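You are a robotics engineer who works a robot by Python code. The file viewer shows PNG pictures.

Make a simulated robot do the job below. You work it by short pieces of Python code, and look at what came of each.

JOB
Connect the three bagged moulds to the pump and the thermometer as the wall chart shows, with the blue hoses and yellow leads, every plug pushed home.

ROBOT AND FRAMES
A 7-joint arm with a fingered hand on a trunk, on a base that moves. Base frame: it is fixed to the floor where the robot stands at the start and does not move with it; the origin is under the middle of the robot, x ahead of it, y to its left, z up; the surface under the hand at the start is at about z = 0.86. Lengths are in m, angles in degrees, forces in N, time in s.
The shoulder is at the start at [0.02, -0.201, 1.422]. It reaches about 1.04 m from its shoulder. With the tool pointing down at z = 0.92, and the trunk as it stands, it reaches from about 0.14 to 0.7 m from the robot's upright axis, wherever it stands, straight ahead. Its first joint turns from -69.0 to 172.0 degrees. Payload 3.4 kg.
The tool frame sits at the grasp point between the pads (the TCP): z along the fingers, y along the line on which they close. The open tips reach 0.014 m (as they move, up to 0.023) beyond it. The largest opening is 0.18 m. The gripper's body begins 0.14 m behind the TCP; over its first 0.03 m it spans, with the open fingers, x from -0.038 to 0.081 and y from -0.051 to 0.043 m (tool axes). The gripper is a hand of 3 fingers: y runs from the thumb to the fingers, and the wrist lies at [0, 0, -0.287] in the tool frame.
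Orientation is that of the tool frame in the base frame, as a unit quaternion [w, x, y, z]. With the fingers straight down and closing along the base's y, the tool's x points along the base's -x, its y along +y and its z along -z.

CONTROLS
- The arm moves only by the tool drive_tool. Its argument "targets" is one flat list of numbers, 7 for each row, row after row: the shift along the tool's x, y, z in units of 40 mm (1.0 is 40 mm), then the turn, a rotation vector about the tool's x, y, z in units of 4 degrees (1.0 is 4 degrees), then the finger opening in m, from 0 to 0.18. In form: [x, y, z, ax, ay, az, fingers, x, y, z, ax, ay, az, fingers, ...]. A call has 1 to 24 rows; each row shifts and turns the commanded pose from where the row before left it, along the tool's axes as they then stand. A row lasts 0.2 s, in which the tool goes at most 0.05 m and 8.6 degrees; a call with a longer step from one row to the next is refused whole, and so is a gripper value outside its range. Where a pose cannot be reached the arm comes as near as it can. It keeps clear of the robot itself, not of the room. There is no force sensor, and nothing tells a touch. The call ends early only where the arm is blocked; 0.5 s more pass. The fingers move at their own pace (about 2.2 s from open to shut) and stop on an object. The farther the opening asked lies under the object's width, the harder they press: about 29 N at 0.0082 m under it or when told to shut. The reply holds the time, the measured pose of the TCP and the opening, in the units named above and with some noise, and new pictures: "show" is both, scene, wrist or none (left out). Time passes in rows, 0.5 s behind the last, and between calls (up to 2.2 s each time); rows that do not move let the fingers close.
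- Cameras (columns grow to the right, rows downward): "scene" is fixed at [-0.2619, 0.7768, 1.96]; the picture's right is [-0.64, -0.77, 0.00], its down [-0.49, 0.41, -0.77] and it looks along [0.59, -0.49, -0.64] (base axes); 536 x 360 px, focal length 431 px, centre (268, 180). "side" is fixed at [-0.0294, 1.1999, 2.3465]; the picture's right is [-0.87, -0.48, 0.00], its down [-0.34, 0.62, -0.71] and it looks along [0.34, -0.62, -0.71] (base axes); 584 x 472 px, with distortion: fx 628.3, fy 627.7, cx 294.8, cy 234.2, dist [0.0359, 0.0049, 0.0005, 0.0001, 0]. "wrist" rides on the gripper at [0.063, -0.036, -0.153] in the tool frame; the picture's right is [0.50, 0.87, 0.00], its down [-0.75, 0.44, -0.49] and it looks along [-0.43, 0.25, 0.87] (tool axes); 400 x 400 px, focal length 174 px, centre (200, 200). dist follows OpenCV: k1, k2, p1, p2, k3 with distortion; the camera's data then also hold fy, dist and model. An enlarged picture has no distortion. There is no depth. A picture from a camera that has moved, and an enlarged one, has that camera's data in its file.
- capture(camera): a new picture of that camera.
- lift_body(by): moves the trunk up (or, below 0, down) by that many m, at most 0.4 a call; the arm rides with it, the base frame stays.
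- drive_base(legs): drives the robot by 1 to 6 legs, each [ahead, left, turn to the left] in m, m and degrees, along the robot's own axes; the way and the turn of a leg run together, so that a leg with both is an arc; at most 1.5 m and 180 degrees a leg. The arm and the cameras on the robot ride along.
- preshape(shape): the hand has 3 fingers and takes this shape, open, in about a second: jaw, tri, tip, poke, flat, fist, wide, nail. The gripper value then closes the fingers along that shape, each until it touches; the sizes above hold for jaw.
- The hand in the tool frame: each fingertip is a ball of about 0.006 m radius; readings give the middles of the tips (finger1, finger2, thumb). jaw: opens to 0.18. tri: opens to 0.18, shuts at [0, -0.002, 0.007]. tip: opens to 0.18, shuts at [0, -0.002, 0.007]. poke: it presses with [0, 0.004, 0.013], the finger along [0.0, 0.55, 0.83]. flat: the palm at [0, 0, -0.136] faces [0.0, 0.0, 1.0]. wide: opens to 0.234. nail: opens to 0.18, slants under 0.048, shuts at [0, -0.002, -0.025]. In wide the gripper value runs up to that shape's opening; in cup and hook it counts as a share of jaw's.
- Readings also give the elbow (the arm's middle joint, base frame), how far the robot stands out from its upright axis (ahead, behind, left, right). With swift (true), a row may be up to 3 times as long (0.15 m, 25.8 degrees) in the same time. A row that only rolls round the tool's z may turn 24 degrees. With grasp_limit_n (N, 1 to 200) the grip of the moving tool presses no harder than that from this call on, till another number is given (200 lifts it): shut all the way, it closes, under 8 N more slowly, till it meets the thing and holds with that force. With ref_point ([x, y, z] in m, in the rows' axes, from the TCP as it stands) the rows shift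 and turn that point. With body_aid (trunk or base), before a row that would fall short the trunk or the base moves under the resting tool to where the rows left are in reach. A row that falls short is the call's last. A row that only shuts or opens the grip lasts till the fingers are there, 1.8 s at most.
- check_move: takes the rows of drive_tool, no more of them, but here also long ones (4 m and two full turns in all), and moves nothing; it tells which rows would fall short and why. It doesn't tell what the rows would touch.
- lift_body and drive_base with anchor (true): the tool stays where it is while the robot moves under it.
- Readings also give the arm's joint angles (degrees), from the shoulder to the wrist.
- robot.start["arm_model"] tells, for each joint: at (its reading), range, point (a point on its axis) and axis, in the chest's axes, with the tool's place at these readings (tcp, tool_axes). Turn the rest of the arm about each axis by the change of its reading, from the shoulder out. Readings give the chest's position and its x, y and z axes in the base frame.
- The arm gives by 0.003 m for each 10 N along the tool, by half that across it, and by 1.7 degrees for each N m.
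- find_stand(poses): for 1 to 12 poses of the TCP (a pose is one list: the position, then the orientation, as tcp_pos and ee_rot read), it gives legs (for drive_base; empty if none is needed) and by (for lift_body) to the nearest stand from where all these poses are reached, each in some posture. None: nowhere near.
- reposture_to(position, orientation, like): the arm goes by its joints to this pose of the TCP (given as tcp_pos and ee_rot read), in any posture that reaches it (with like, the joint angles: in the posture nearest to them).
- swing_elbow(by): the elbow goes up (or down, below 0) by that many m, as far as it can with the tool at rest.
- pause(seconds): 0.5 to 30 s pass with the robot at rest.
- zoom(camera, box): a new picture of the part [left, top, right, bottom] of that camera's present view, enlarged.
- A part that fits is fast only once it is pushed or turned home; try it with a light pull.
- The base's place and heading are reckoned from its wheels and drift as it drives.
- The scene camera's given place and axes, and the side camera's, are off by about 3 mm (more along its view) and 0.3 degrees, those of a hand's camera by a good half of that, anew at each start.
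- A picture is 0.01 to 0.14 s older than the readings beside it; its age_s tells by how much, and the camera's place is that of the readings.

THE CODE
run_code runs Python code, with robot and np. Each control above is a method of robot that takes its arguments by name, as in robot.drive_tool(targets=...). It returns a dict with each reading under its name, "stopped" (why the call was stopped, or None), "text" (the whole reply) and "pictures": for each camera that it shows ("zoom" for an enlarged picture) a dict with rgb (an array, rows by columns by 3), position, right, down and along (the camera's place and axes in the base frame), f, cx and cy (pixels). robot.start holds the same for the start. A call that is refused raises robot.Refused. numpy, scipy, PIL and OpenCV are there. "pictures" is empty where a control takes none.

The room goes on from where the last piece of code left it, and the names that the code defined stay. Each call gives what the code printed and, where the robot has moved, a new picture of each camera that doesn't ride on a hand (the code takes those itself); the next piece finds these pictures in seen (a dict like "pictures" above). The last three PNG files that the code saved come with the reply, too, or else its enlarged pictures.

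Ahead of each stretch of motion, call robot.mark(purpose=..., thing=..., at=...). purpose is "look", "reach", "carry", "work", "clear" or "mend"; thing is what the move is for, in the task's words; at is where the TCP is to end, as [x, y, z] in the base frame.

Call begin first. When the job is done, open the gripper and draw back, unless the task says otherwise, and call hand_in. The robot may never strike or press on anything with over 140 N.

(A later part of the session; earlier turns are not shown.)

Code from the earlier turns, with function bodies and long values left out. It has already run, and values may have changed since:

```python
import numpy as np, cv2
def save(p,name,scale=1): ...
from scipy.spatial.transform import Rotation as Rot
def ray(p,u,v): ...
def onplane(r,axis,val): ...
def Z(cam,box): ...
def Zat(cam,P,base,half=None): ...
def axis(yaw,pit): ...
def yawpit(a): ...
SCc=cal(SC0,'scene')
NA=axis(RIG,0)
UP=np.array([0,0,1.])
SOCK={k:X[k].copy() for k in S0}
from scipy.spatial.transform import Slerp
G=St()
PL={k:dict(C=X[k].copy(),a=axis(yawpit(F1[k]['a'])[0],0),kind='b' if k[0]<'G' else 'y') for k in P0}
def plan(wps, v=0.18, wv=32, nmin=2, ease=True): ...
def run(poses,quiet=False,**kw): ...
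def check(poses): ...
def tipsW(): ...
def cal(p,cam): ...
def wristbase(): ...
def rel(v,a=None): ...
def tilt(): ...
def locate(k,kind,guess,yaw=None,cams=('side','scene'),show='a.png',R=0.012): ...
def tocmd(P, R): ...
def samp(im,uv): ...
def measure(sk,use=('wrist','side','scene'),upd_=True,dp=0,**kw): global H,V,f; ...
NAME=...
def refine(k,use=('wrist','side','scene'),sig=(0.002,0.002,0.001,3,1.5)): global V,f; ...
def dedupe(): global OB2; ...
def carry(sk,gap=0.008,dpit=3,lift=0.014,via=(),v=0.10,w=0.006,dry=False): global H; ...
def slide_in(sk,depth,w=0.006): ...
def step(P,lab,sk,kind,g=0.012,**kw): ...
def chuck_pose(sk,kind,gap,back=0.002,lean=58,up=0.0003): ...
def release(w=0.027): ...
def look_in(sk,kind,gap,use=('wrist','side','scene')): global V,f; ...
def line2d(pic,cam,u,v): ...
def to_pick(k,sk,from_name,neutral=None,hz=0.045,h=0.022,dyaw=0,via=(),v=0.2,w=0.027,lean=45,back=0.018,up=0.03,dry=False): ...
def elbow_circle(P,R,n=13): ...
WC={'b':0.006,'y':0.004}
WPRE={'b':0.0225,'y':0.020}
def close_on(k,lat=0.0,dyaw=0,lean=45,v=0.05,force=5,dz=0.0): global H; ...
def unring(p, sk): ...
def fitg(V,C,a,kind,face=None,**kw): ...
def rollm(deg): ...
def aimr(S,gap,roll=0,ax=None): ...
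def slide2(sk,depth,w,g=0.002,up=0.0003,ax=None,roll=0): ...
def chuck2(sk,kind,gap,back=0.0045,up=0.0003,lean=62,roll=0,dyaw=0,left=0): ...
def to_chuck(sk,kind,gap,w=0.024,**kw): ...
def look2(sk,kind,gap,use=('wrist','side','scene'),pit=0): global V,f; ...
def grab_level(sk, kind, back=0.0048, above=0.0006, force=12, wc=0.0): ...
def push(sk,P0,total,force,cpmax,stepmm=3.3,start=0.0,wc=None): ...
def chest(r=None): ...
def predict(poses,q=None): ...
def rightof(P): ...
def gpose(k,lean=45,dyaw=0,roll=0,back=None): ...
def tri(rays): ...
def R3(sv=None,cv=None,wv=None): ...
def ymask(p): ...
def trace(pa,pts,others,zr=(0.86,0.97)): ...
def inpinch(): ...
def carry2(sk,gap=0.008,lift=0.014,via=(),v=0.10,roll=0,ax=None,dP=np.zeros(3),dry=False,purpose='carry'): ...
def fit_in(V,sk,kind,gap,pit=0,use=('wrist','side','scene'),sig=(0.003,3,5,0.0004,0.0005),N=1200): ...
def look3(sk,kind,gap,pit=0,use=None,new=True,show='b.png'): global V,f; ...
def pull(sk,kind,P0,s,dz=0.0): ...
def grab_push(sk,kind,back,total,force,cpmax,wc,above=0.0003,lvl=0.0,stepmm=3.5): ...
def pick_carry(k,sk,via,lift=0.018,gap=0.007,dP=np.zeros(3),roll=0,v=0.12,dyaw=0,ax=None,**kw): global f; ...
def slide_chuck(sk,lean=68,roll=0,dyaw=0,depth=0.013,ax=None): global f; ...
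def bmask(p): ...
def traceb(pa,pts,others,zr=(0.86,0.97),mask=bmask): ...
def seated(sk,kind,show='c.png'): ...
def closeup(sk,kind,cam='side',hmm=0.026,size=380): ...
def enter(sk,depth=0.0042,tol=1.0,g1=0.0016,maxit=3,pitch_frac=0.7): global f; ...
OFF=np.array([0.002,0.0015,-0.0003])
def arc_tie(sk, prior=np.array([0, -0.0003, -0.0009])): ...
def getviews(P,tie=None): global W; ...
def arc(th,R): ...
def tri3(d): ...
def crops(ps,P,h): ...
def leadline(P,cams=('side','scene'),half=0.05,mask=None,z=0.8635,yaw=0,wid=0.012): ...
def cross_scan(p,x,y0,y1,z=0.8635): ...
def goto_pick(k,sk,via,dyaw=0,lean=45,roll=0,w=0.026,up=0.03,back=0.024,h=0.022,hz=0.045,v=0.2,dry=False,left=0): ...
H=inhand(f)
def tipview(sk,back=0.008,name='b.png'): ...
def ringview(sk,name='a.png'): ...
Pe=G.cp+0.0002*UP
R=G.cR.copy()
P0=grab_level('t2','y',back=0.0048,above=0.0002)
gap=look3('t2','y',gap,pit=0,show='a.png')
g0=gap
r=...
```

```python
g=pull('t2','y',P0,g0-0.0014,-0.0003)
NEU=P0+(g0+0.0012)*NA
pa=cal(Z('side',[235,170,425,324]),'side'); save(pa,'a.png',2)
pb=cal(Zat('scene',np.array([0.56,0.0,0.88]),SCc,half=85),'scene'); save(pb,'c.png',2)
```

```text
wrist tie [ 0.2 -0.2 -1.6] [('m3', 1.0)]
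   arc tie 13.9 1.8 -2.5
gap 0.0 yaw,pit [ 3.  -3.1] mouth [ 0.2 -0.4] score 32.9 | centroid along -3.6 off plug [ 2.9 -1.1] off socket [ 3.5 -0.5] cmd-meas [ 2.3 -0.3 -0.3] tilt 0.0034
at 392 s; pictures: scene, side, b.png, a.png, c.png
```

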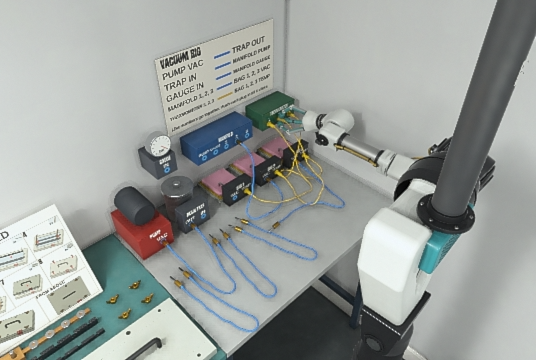

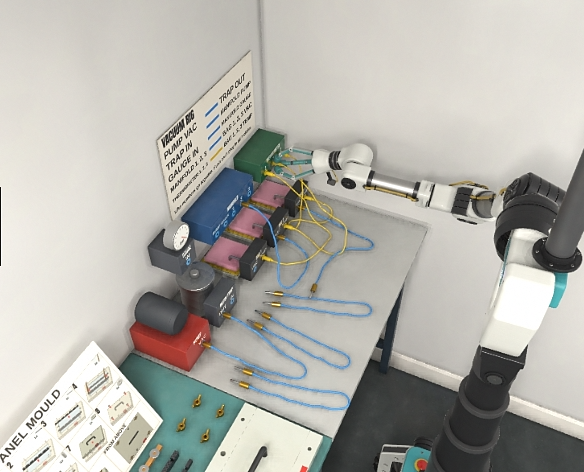

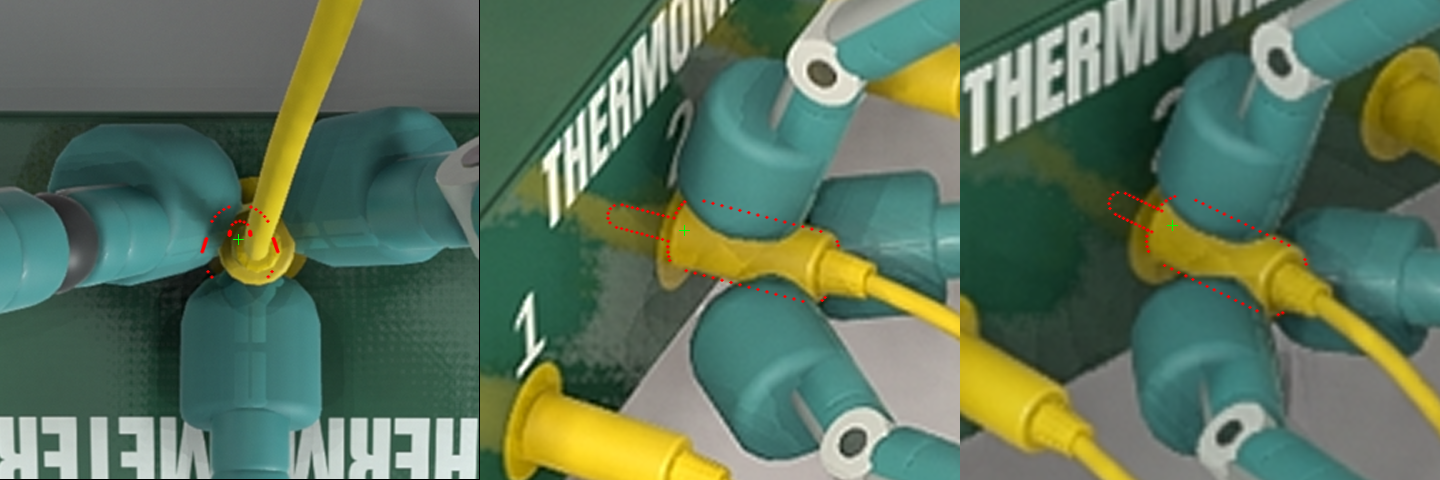

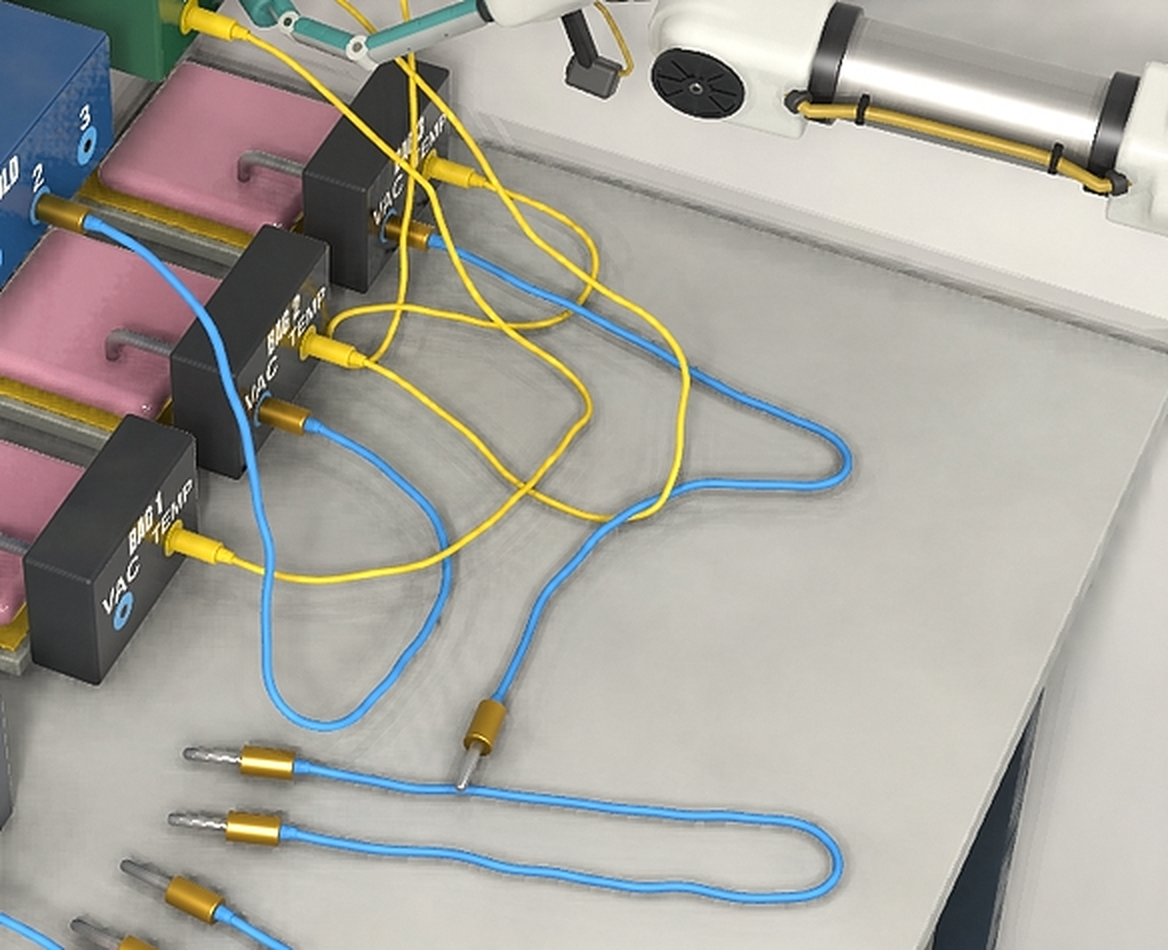

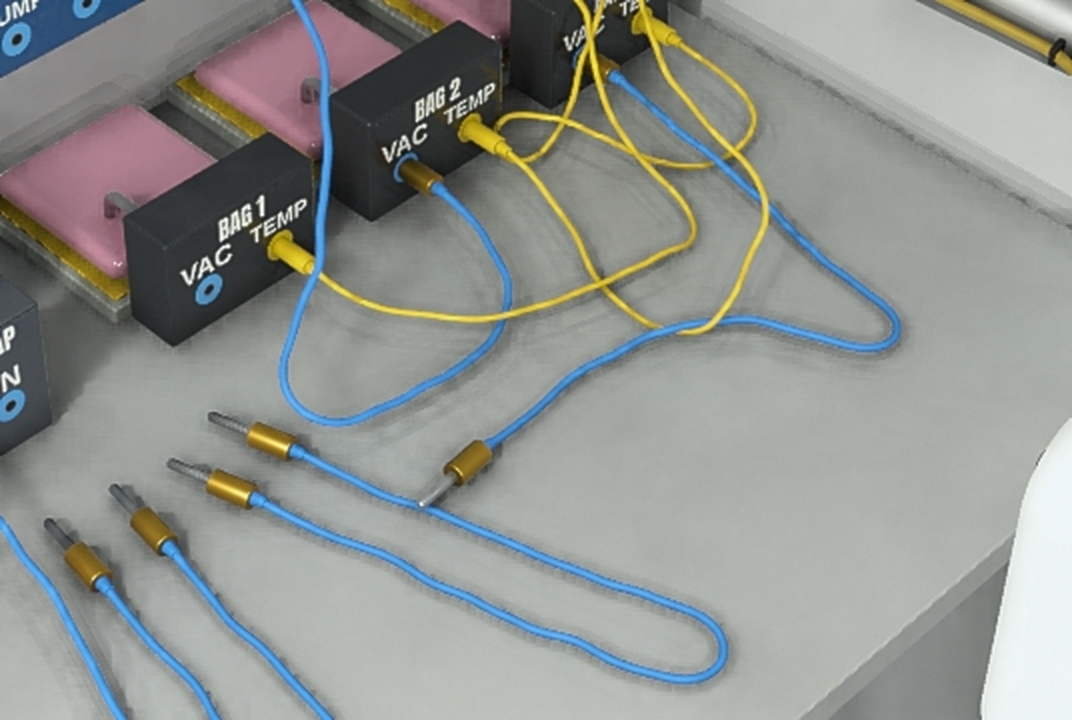

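```python
g=onplane(ray(pa,486/2,725/2),2,0.8694); g2=onplane(ray(pa,462/2,786/2),2,0.8694); y0=np.degrees(np.arctan2(*(g2-g)[[1,0]])); print(g,y0)
f=locate('E1','b',g[:2],yaw=y0,show='a.png')
print([ (j['range']) for j in robot.start['arm_model']['joints']] if 'joints' in robot.start['arm_model'] else robot.start['arm_model'])
yp=np.degrees(yawpit(PL['E1']['a'])[0])
for dy in (0,-8,-15):
    Pg,Rp=gpose('E1',45,dy,0); Rs=Slerp([0,1],Rot.from_matrix([G.cR,Rp]))
    wps=[(G.cp+0.03*UP-0.024*NA,Rs([0.03]).as_matrix()[0],0.026),(np.array([0.70,-0.15,1.09]),Rs([0.15]).as_matrix()[0],0.026),(np.array([0.57,0.02,1.02]),Rs([0.6]).as_matrix()[0],0.026),(Pg+0.045*UP,Rs([0.97]).as_matrix()[0],0.026),(Pg,Rp,0.026)]
    path=plan(wps,v=0.2,wv=38)
    for n in (len(path)//3,2*len(path)//3,len(path)):
        q,e,wr=predict(path[:n]); print(dy,n,q,e,rightof(e),wr,rightof(wr))
    check(path)
```

```text
[0.53159687 0.07513569 0.8694    ] 101.24146878148603
E1 [0.5319 0.0767 0.8694] 100.1 [74, 57]
{'at': [37.6, 15.2, -35.27, 92.78, 34.82, -114.49, -51.34], 'range': [[-66.0, 170.0], [-23.0, 147.0], [-147.0, 147.0], [2.0, 144.0], [-164.0, 164.0], [-115.0, 115.0], [-172.0, 172.0]], 'point': [[0.0159, -0.1217, 0.001], [0.0159, -0.1966, 0.0012], [0.0841, -0.2272, -0.0868], [0.267, -0.2805, -0.2799], [0.3677, -0.2232, -0.2566], [0.5803, -0.1373, -0.1558], [0.5805, -0.1375, -0.2108]], 'axis': [[0.0, -1.0, 0.0031], [-0.7905, -0.0019, -0.6124], [0.591, -0.2644, -0.7621], [0.3254, -0.7863, 0.5252], [0.7087, 0.5705, 0.4151], [0.6246, -0.7809, 0.0069], [0.0048, -0.005, -1.0]], 'slides': [False, False, False, False, False, False, False], 'tcp': [0.5817, -0.1387, -0.443], 'tool_axes': [[-1.0, 0.0, -0.0048], [0.0, 1.0, -0.005], [0.0048, -0.005, -1.0]]}
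0 5 [ -2.3  69.1 -13.6 104.4  56.1 -17.4 -53.5] [ 0.085 -0.302  1.276] 0.562 [ 0.441 -0.231  1.216] 0.542
0 11 [  18.6   69.3  -33.9  104.3  106.6  -41.8 -118.4] [ 0.133 -0.292  1.285] 0.559 [ 0.466 -0.172  1.181] 0.487
0 17 [  34.8   46.3  -43.6   72.9  102.1  -74.9 -148.1] [ 0.226 -0.187  1.203] 0.468 [ 0.568 -0.126  1.081] 0.456
17 rows; every row is in reach
fingertips at the last pose, as now bent (base frame): [[0.523, 0.071, 0.868], [0.529, 0.082, 0.88], [0.539, 0.074, 0.868]]
-8 5 [ -3.   65.6 -10.6 104.5  50.9 -20.7 -50.2] [ 0.082 -0.293  1.255] 0.553 [ 0.441 -0.225  1.216] 0.536
-8 11 [  16.    72.1  -35.2  109.   100.6  -33.4 -108.1] [ 0.123 -0.301  1.297] 0.567 [ 0.445 -0.164  1.183] 0.477
-8 17 [  30.3   49.9  -42.6   80.1  102.   -66.6 -140.2] [ 0.202 -0.209  1.205] 0.487 [ 0.54  -0.129  1.081] 0.455
17 rows; every row is in reach
fingertips at the last pose, as now bent (base frame): [[0.523, 0.072, 0.869], [0.531, 0.082, 0.88], [0.539, 0.073, 0.869]]
-15 5 [ -4.3  64.6  -9.2 105.9  48.8 -22.1 -48.8] [ 0.078 -0.292  1.249] 0.552 [ 0.436 -0.219  1.217] 0.53
-15 10 [ 12.3  75.2 -36.3 113.8  87.5 -23.6 -90.5] [ 0.111 -0.309  1.312] 0.573 [ 0.424 -0.158  1.187] 0.468
-15 16 [  26.9   53.1  -42.8   86.   101.1  -58.7 -132.9] [ 0.184 -0.225  1.21 ] 0.5 [ 0.515 -0.129  1.081] 0.452
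16 rows; every row is in reach
fingertips at the last pose, as now bent (base frame): [[0.523, 0.073, 0.869], [0.532, 0.082, 0.88], [0.539, 0.072, 0.869]]
at 392 s; pictures: scene, side, a.png
```

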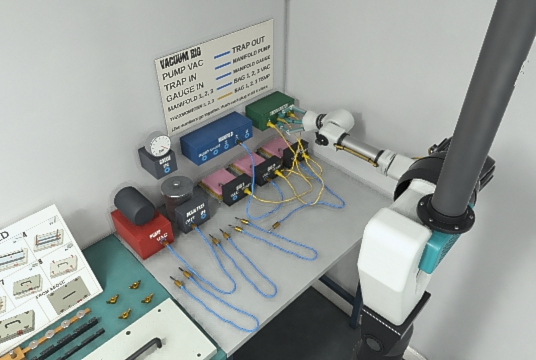

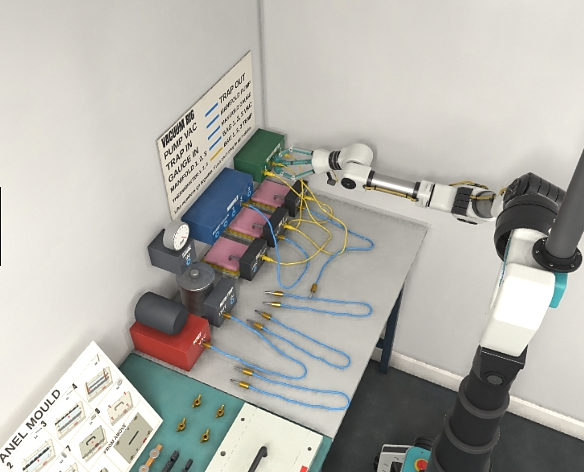

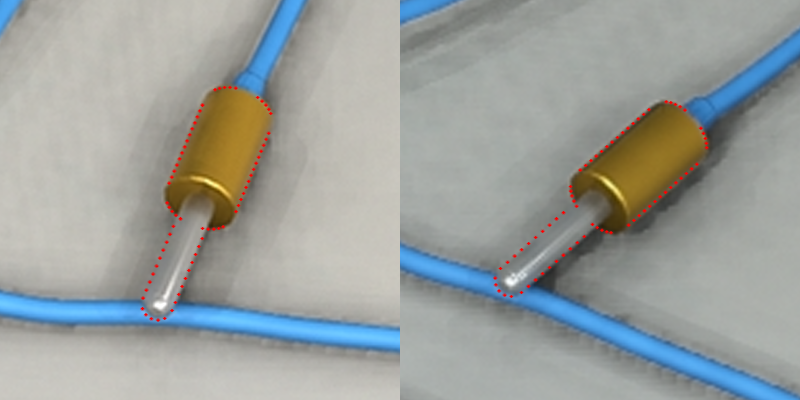

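```python
def scan(path):
    t,Rc=chest(); q=np.radians(G.r['joint angles']); out=[]
    for P_ in path:
        qd,e,wr=predict([P_],q); q=np.radians(qd); out.append((rightof(e)-0.069*(e[0]-0.1),rightof(wr)-0.069*(wr[0]-0.5),qd,e))
    return max(o[0] for o in out),max(o[1] for o in out),out[-1][2],out[-1][3],np.abs([o[2] for o in out]).max(0)
Pg,Rp=gpose('E1',45,-2,0); Ph=Pg+0.022*UP-0.006*PL['E1']['a']+OFF; Rs=Slerp([0,1],Rot.from_matrix([G.cR,Rp])); RS=lambda s:Rs([s]).as_matrix()[0]
cands={}
for nm,via in {'a':[((0.73,-0.12,1.10),0.03),((0.64,0.05,1.08),0.35),((0.56,0.075,1.0),0.8)],
               'b':[((0.73,-0.12,1.10),0.0),((0.66,0.05,1.09),0.2),((0.57,0.08,1.02),0.7)],
               'c':[((0.74,-0.11,1.10),0.1),((0.66,0.04,1.09),0.5),((0.57,0.075,1.01),0.9)]}.items():
    wps=[(G.cp+0.03*UP-0.024*NA,RS(0.0),0.026)]+[(np.array(p_),RS(s),0.026) for p_,s in via]+[(Ph+0.025*UP,RS(0.99),0.026),(Ph,Rp,0.026)]
    cands[nm]=wps; path=plan(wps,v=0.2,wv=38); print(nm,len(path),scan(path))
```

```text
a 19 (0.5542400000000001, 0.5416540000000001, array([  35.2,   49.4,  -44.4,   77. ,  104. ,  -73.2, -144.5]), array([ 0.221, -0.203,  1.216]), array([ 35.2,  68.8,  44.4, 116.3, 105.8,  73.2, 144.5]))
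b 21 (0.553378, 0.5416540000000001, array([  35.2,   49.4,  -44.3,   77. ,  103.9,  -73.2, -144.5]), array([ 0.221, -0.203,  1.216]), array([ 35.2,  68.1,  44.3, 118. , 105.8,  73.2, 144.5]))
c 18 (0.543929, 0.541965, array([  34.8,   49.1,  -43.6,   77. ,  103.4,  -73.6, -144.4]), array([ 0.22 , -0.202,  1.214]), array([ 36.3,  65.4,  43.6, 107.3, 105.4,  73.6, 144.4]))
at 392 s; pictures: none, as the robot has not moved
```

```python
via=[((0.745,-0.10,1.108),0.14),((0.70,0.02,1.10),0.45),((0.585,0.07,1.02),0.85)]
wps=[(NEU+0.03*UP-0.024*NA,RS(0.0),0.026)]+[(np.array(p_),RS(s),0.026) for p_,s in via]+[(Ph+0.025*UP,RS(0.99),0.026),(Ph,Rp,0.026)]
path=plan(wps,v=0.2,wv=38); sc=scan(path); print(len(path),sc)
if sc[0]<0.535:
    robot.mark(purpose='clear',thing=NAME['t2'],at=[float(x) for x in wps[0][0]])
    run([(NEU,G.cR.copy(),G.cw),(NEU,G.cR.copy(),0.026)],quiet=True,grasp_limit_n=5)
    path=plan(wps,v=0.2,wv=38)
    robot.mark(purpose='reach',thing=NAME['m3'],at=[float(x) for x in Ph])
    r=run(path+[path[-1]]); print(r['stands out'])
    refine('E1')
    pa=cal(Z('side',[235,170,425,324]),'side'); save(pa,'a.png',2)
```

```text
18 (0.533549, 0.5436890000000001, array([  34.6,   49. ,  -43.2,   77. ,  103.2,  -73.7, -144.4]), array([ 0.22 , -0.202,  1.213]), array([ 35.3,  62.4,  43.2, 102.2, 105.4,  73.7, 144.4]))
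t 397.5 tcp [0.533  0.0673 0.899 ] lag mm (axis,left,up) [-2.6 -1.7 -0.9] rot [-0.13 -0.18 -0.35] w 0.0269
   tips r [20.  18.8 20.7] z [6.9 6.6 6.6] q [32.2, 49.3, -40.5, 79.8, 101.5, -73.8, -142.8] elbow [0.2116, -0.2047, 1.2118]
[0.606, 0.278, 0.256, 0.568]
wrist tie [-0.9  1.   0.4] [('v1', 1.0)]
C [0.5317 0.0765 0.8694] yaw,pitch [100.5   1.3] score 93.3 | plug - pinch [ 11.   -0.5 -19.2]
moved [-0.2  0.2  0. ]
at 398 s; pictures: scene, side, b.png, a.png
```

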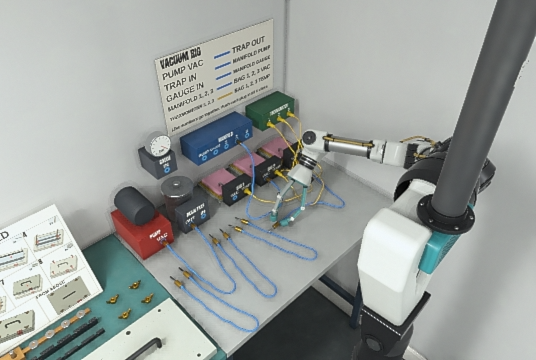

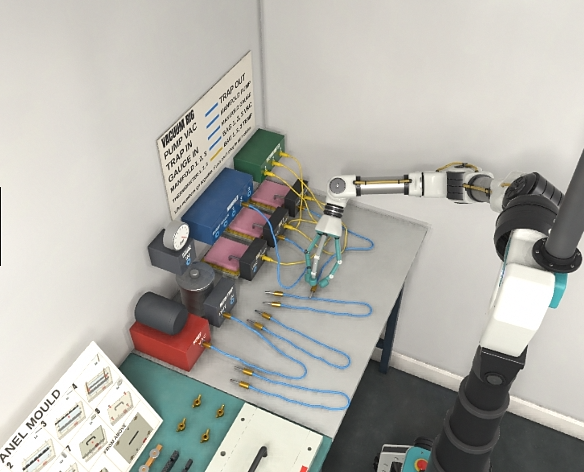

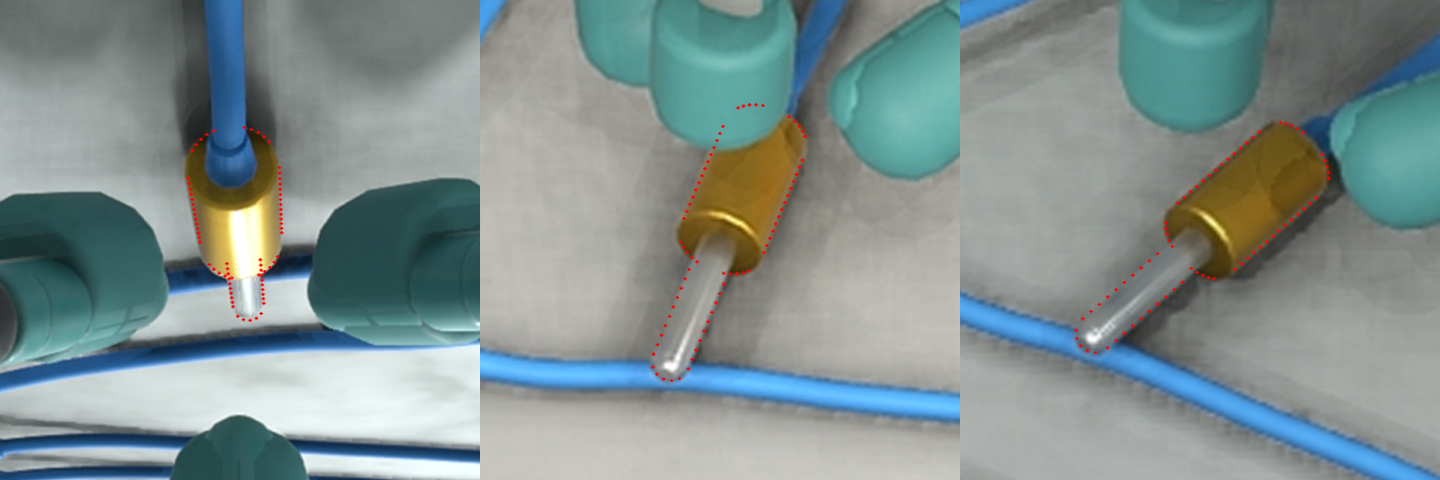

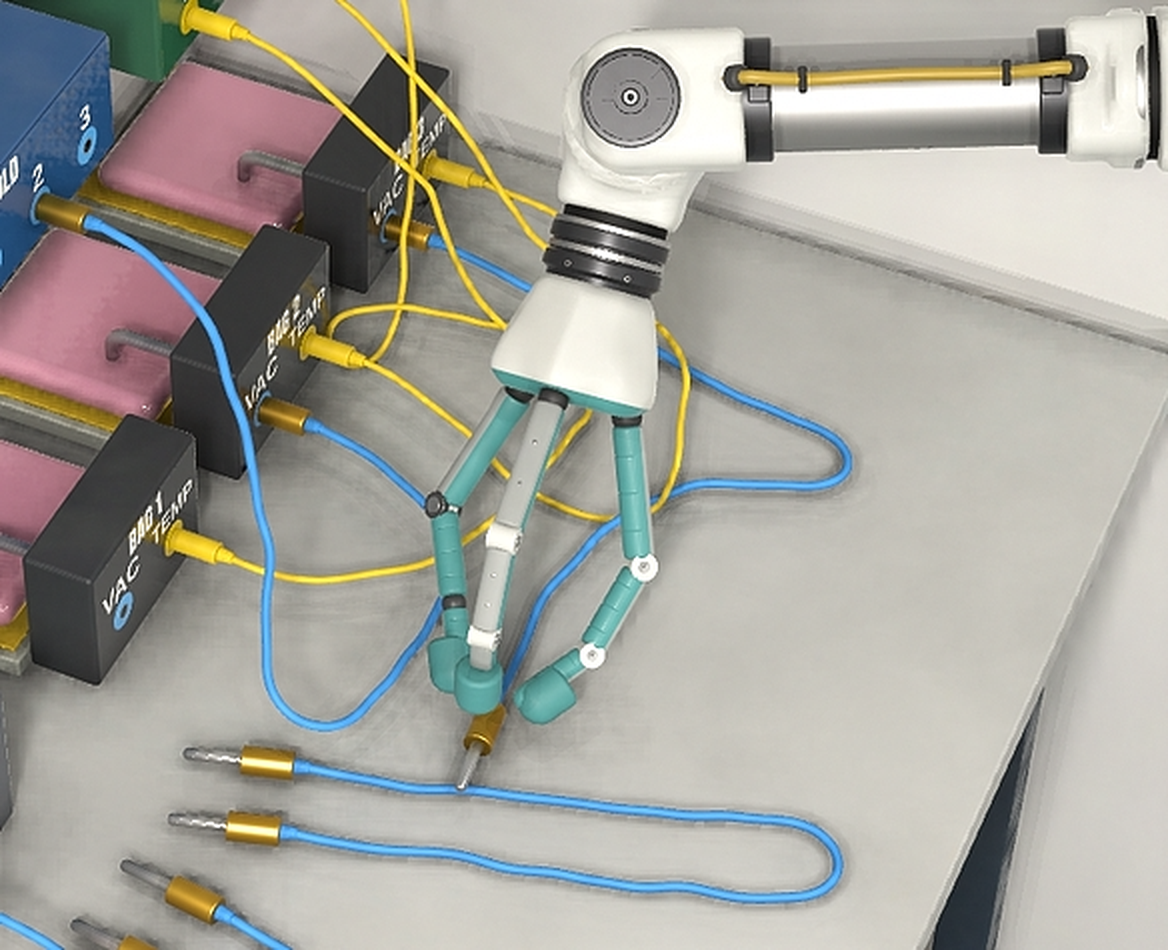

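```python
def pinch_lift(k,sk,dyaw=0,lat=0.0,dz=-0.0012,lift=0.02,lean=45,force=5):
    global H,f
    kind='b'; wpre=WPRE[kind]; wc=WC[kind]
    Pg,Rp=gpose(k,lean,dyaw,0,back=0.0035); Pg=Pg+lat*np.cross(UP,PL[k]['a']); Pc,Rc=tocmd(Pg,Rp)
    path=plan([(Pc+0.010*UP-0.001*PL[k]['a'],Rc,G.cw),(Pc+0.0008*UP,Rc,wpre)],v=0.05)
    Pd=Pc+dz*UP
    robot.mark(purpose='reach',thing=NAME[sk],at=[float(x) for x in Pd])
    t0=tilt(); r=run(path+[(Pd,Rc,wpre),(Pd,Rc,wc),(Pd,Rc,wc)],grasp_limit_n=force); print('tilt',t0,tilt(),'tips z',(np.array(tipsW())[:,2]-0.8694).round(4))
    H=dict(C=Rp.T@(PL[k]['C']-Pg+0.001*PL[k]['a']),a=Rp.T@PL[k]['a'],kind=kind)
    robot.mark(purpose='carry',thing=NAME[sk],at=[float(x) for x in SOCK[sk]-0.05*NA])
    r=run(plan([(G.cp+(lift-dz)*UP,G.cR,G.cw)],v=0.055))
    f=measure(None,show='b.png',sig=(0.002,0.002,0.002,4,5)); inpinch()
    return G.w>0.0115 and f['C'][2]>0.8694+0.6*lift
def carrypath(sk,gap,lift,via,v,roll=0,dP=np.zeros(3),wv=32,ax=None):
    w=G.cw; P,R=aimr(SOCK[sk],gap,roll,ax); P=P+dP; R1=G.cR.copy(); Rs=Slerp([0,1],Rot.from_matrix([R1,R]))
    wps=[(G.cp+lift*UP,R1,w)]+[(np.array(p_),Rs([fr]).as_matrix()[0],w) for p_,fr in via]+[(P,R,w)]
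    path=plan(wps,v=v,wv=wv); sc=scan(path); print(len(path),'rows; end',P.round(3),sc); return path,sc
ok=pinch_lift('E1','m3'); print(ok)
via=[((0.565,0.045,0.96),0.15),((0.64,-0.012,1.035),0.55),((0.72,-0.033,1.062),0.97)]
path,sc=carrypath('m3',0.007,0.008,via,0.12,dP=np.array([0.002,0.001,0.001]))
if ok and sc[0]<0.545:
    r=run(path+[path[-1]]); print(r['stands out'],tilt())
    f=measure('m3',sig=(0.003,0.002,0.002,5,6),show='a.png'); inpinch()
```

```text
t 399.8 tcp [0.5342 0.0726 0.8769] lag mm (axis,left,up) [-1.4 -1.7  0.7] rot [-0.2  -0.21 -0.48] w 0.0143
   tips r [13.4 10.9 12.4] z [7.4 6.4 7.2] q [33.7, 45.9, -41.5, 74.2, 100.4, -75.7, -146.9] elbow [0.2201, -0.1859, 1.2001]
tilt 0.0033 0.0029 tips z [-0.0016  0.0107 -0.0016]
t 401.2 tcp [0.5331 0.0726 0.8961] lag mm (axis,left,up) [-2.5 -1.6 -1.3] rot [-0.37 -0.12 -0.61] w 0.0132
   tips r [13.4 10.  13.2] z [7.4 7.1 6.4] q [33.6, 47.6, -40.9, 77.8, 100.7, -76.3, -144.3] elbow [0.2199, -0.1967, 1.2066]
wrist tie [-0.1  0.2  0.1] [('v1', 0.79)]
C [0.5305 0.0776 0.8871] yaw,pitch [100.1  -3.3] score 71.8 | plug - pinch [ 4.9 -0.2 -1.4]
in hand change [-0.3  0.7 -2.1] lean_eff 47.8 dw [-0.1 -0.  -0.1]
   plug-pinch [ 5.2  0.3 -0.9] top finger-plug [ 6.  -0.3 13.2]
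True
20 rows; end [ 0.77  -0.028  1.064] (0.5495500000000001, 0.499103, array([ 33. ,  44.3, -35.4,  93.8,  26.3, -57.4, -23. ]), array([ 0.222, -0.181,  1.193]), array([ 34.7,  66.6,  40.6, 107.3, 102.7,  77.3, 144.2]))
at 401 s; pictures: scene, side, b.png
```

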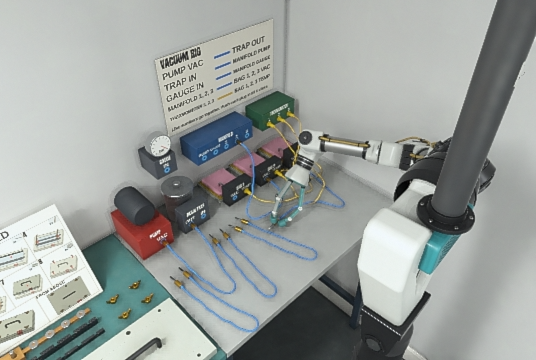

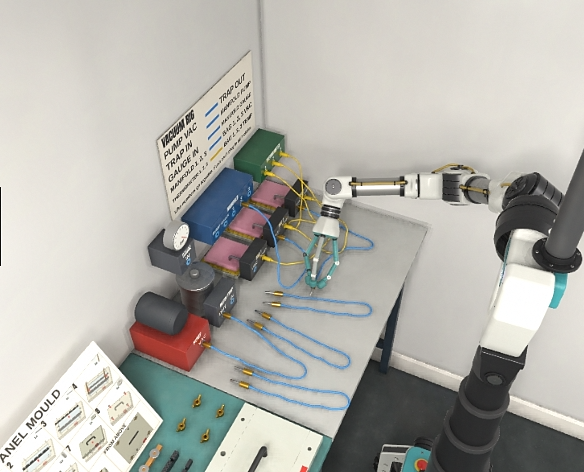

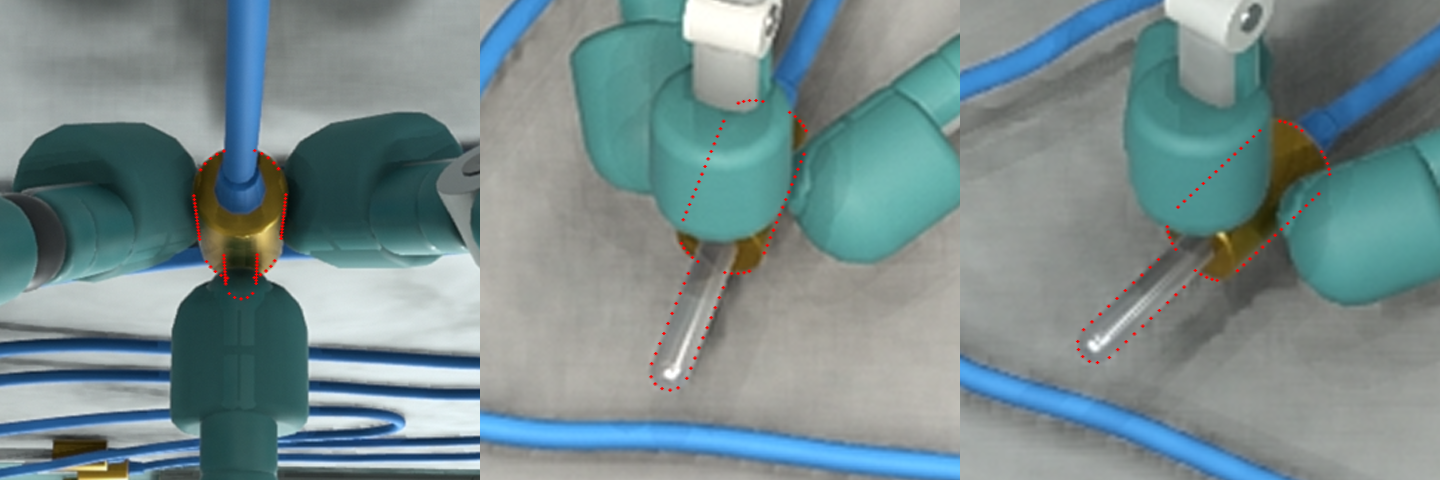

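```python
via=[((0.572,0.06,0.975),0.15),((0.66,0.012,1.06),0.55),((0.725,-0.03,1.067),0.97)]
path,sc=carrypath('m3',0.007,0.008,via,0.12,dP=np.array([0.002,0.001,0.001]))
if sc[0]<0.548:
    robot.mark(purpose='carry',thing=NAME['m3'],at=[float(x) for x in path[-1][0]])
    r=run(path+[path[-1]]); print(r['stands out'],tilt())
    f=measure('m3',sig=(0.003,0.002,0.002,5,6),show='a.png'); inpinch()
```

```text
20 rows; end [ 0.77  -0.028  1.064] (0.537101, 0.475792, array([ 33.1,  44.6, -35.8,  93.9,  26.4, -57.2, -22.7]), array([ 0.222, -0.182,  1.194]), array([ 34.8,  63.2,  40.6, 106.2, 102. ,  77.4, 144.2]))
t 405.8 tcp [ 0.7674 -0.0304  1.0628] lag mm (axis,left,up) [-2.6 -1.9 -1.3] rot [-0.12 -0.06 -0.23] w 0.0142
   tips r [14.1 10.4 13.2] z [7.4 7.7 6.4] q [31.5, 44.5, -34.3, 95.7, 25.2, -58.3, -22.5] elbow [0.2183, -0.1825, 1.1912]
[0.777, 0.278, 0.256, 0.55] 0.0032
wrist tie [-1.4 -0.1 -0.1] [('mg', 1.0), ('t2', 0.79)]
C [ 0.7725 -0.0304  1.0533] yaw,pitch [3.  1.9] score 55.9 | plug - pinch [ 5.5 -0.2 -1.8]
tip - socket [-4.5 -0.8  1.7] front-socket [-34.5  -0.2   0.7]
in hand change [-0.  -0.2 -0.9] lean_eff 46.3 dw [ 0.  -0.1 -0.1]
   plug-pinch [ 5.3  0.2 -1.8] top finger-plug [ 6.6  0.1 14.3]
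at 406 s; pictures: scene, side, a.png
```

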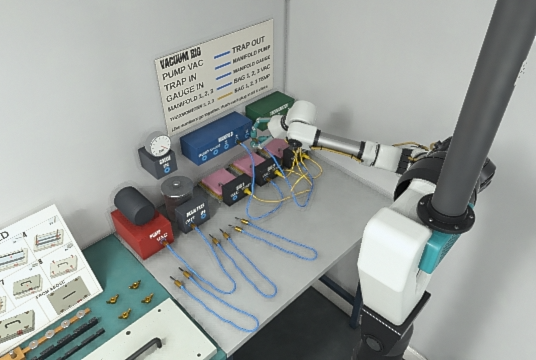

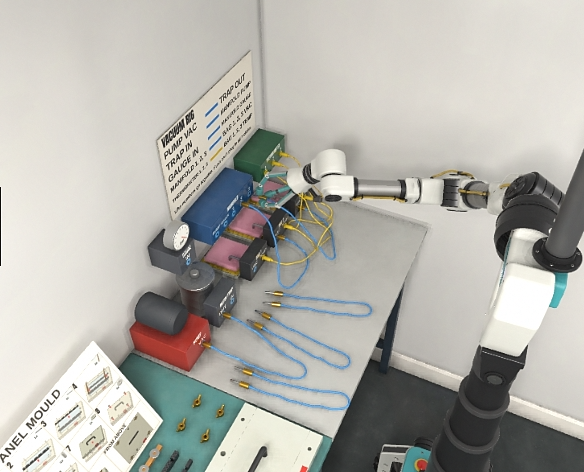

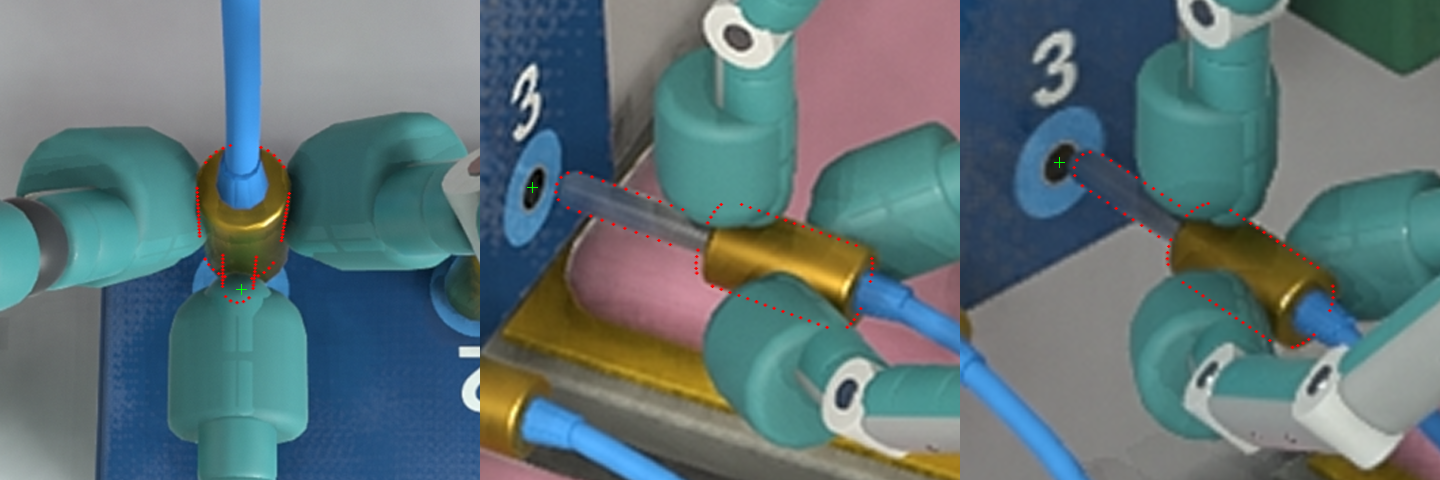

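```python
g=slide_chuck('m3',lean=68,roll=0,ax=axis(np.radians(3.5),np.radians(1.0)),depth=0.014)
```

```text
t 407.8 tcp [ 0.7836 -0.0289  1.0632] lag mm (axis,left,up) [-5.  -1.9 -0.3] rot [-0.13 -0.18 -0.77] w 0.0141
   tips r [14.1  8.  13.2] z [7.4 6.4 6.4] q [34.7, 42.8, -35.4, 91.7, 26.7, -58.4, -24.5] elbow [0.2354, -0.172, 1.1955]
0.0031
wrist tie [-0.5 -0.5 -1.5] [('mg', 1.0), ('t2', 0.79)]
C [ 0.7885 -0.0303  1.052 ] yaw,pitch [ 1.1 -3.1] score 51.2 | plug - pinch [ 5.2 -0.2 -1.9]
tip - socket [11.4 -3.2 -3.4] front-socket [-18.5  -1.6  -1.7]
in hand change [-0.4 -0.3 -0.5] lean_eff 50.6 dw [-0.  -0.  -0.1]
   plug-pinch [ 5.   0.1 -2. ] top finger-plug [ 4.4  0.5 13.5]
t 410.6 tcp [ 0.7791 -0.029   1.0541] lag mm (axis,left,up) [-1.4 -2.5  0.5] rot [-0.27 -0.1  -0.51] w 0.0275
   tips r [20.4 19.5 19.3] z [7.  7.7 7.4] q [17.6, 36.5, -24.9, 90.8, -2.7, -34.1, -13.6] elbow [0.1652, -0.1474, 1.1282]
[0.79, 0.278, 0.256, 0.508]
wrist tie [ 0.2  0.2 -0.7] [('t2', 0.67)]
gap 20.1 yaw,pit [3.9 1.2] mouth [ 0.3 -0.6] score 50.5 | centroid along -4.0 off plug [0.5 0.4] off socket [ 0.9 -1. ] cmd-meas [ 4.3  2.5 -1. ] tilt 0.0029
at 411 s; pictures: scene, side, a.png, b.png
```

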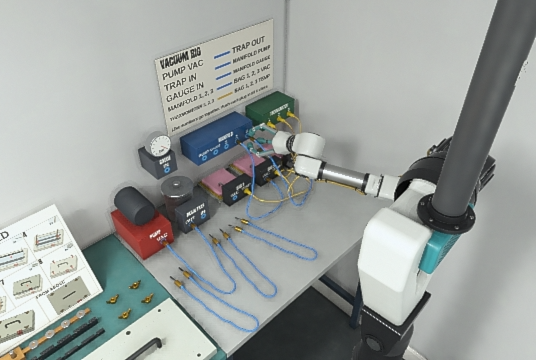

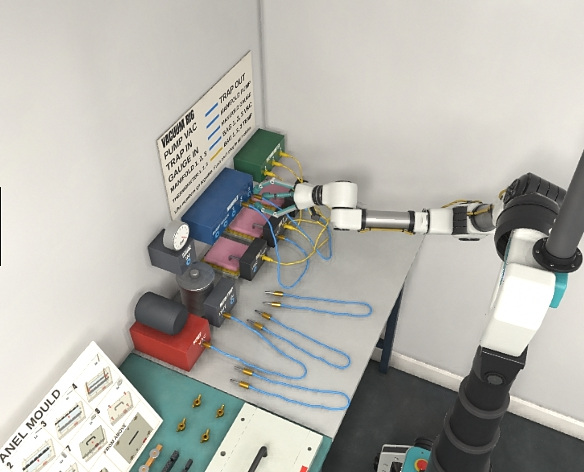

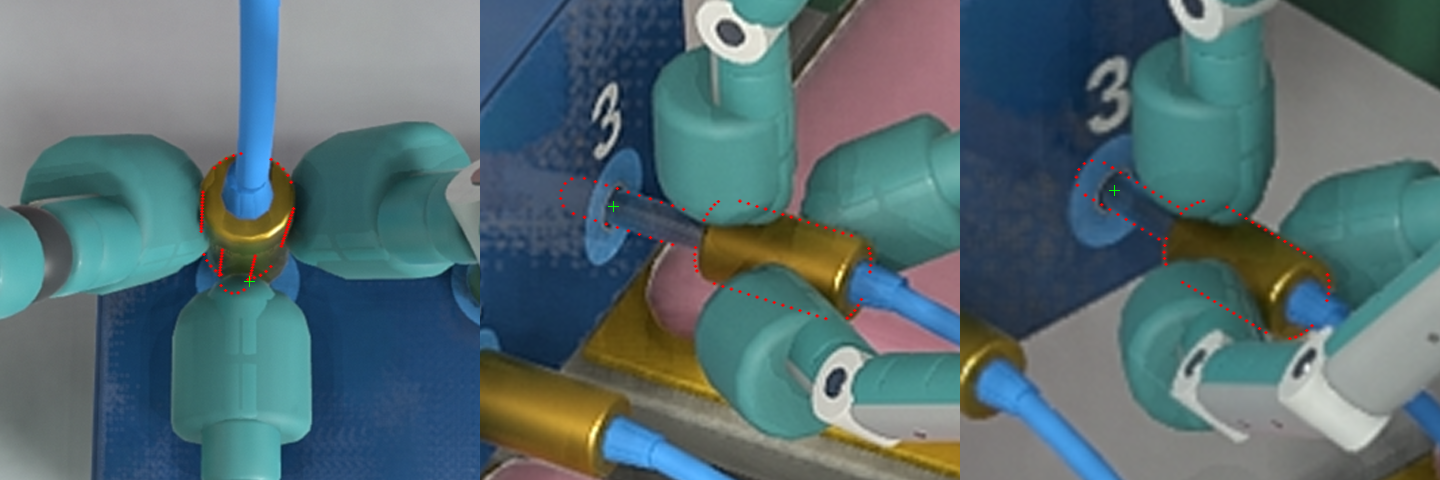

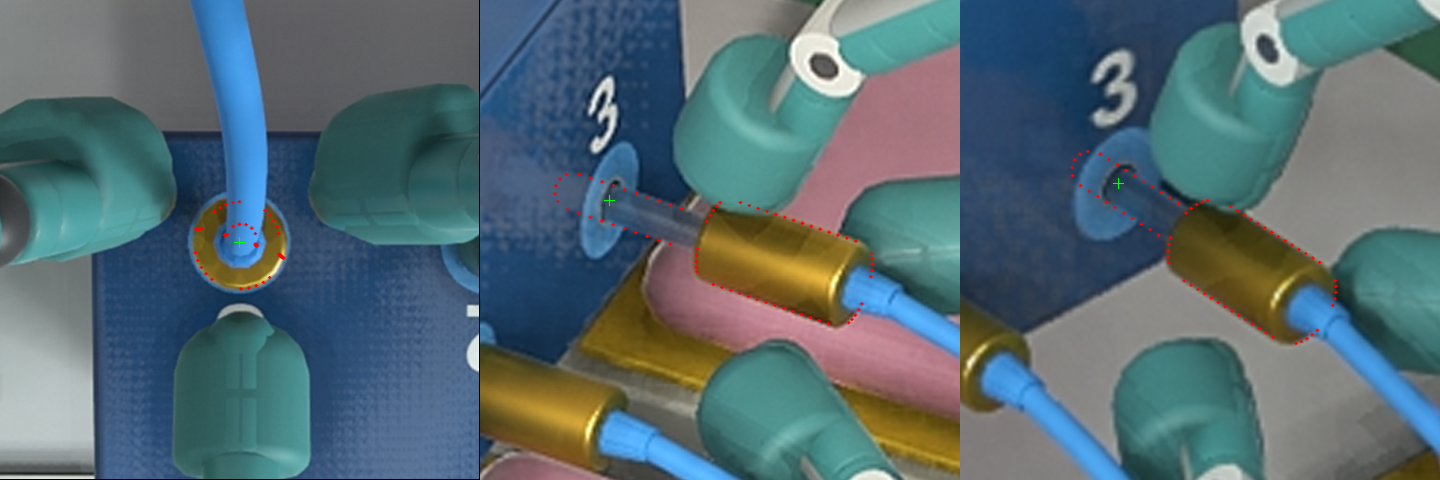

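```python
g0=g
P0=grab_push('m3','b',0.0055,g0+0.0112,22,0.010,0.002)
g=look3('m3','b',0.002)
```

```text
t 414.3 tcp [ 0.7985 -0.028   1.0563] lag mm (axis,left,up) [-11.9  -0.7   2.9] rot [-0.11 -0.36 -0.18] w 0.0196
   tips r [11.3  8.6 12.2] z [6.  4.3 5.5] q [21.7, 35.4, -26.6, 85.4, -1.0, -32.0, -15.0] elbow [0.1843, -0.1396, 1.134]
wrist tie [ 0.1 -0.4 -0.6] [('mg', 1.0), ('t2', 0.5)]
gap 0.5 yaw,pit [4.4 1.3] mouth [-0.3  0.2] score 44.3 | centroid along -2.2 off plug [-0.1  0.8] off socket [-0.4  0.7] cmd-meas [12.8  1.8 -2.9] tilt -0.0009
at 414 s; pictures: scene, side, b.png
```

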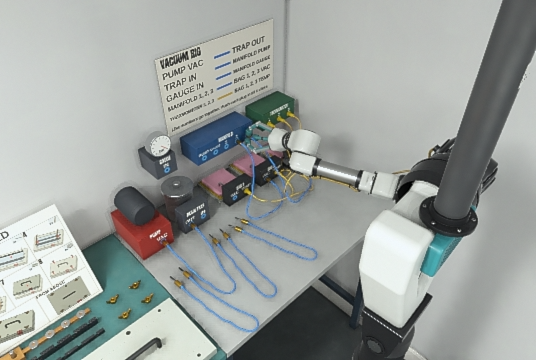

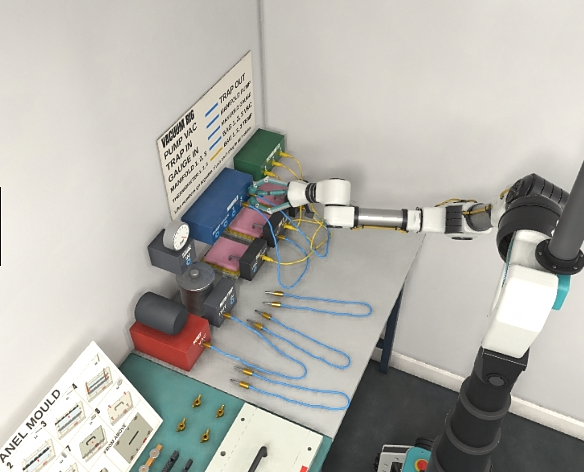

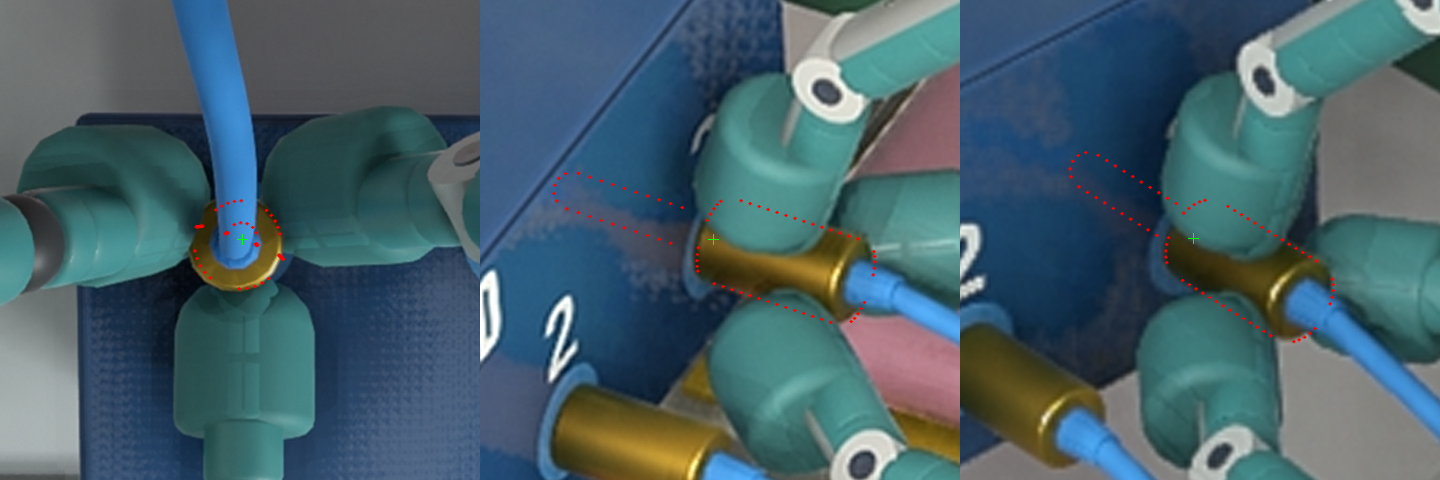

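```python
g=pull('m3','b',P0,g0-0.0028,-0.0003)
NEU=P0+(g0+0.0003)*NA-0.0003*UP
f=locate('D2','b',(0.616,0.150),yaw=21,show=None); f=locate('D1','b',(0.601,0.189),yaw=21,show=None)
pa=cal(Z('side',[195,195,385,349]),'side'); save(pa,'a.png',2)
pb=cal(Zat('scene',np.array([0.62,0.1,0.9]),SCc,half=75),'scene'); save(pb,'c.png',2)
```

```text
wrist tie [-0.6 -0.6 -0.9] [('mg', 1.0), ('t2', 0.5)]
gap 0.9 yaw,pit [3.5 0.2] mouth [-0.4  0.3] score 42.6 | centroid along -3.3 off plug [0.1 0.2] off socket [-0.1  0.5] cmd-meas [ 0.2  2.6 -1.8] tilt 0.0036
D2 [0.6151 0.149  0.8694] 20.5 [66, 63]
D1 [0.6003 0.1883 0.8694] 20.7 [67, 60]
at 415 s; pictures: scene, side, b.png, a.png, c.png
```

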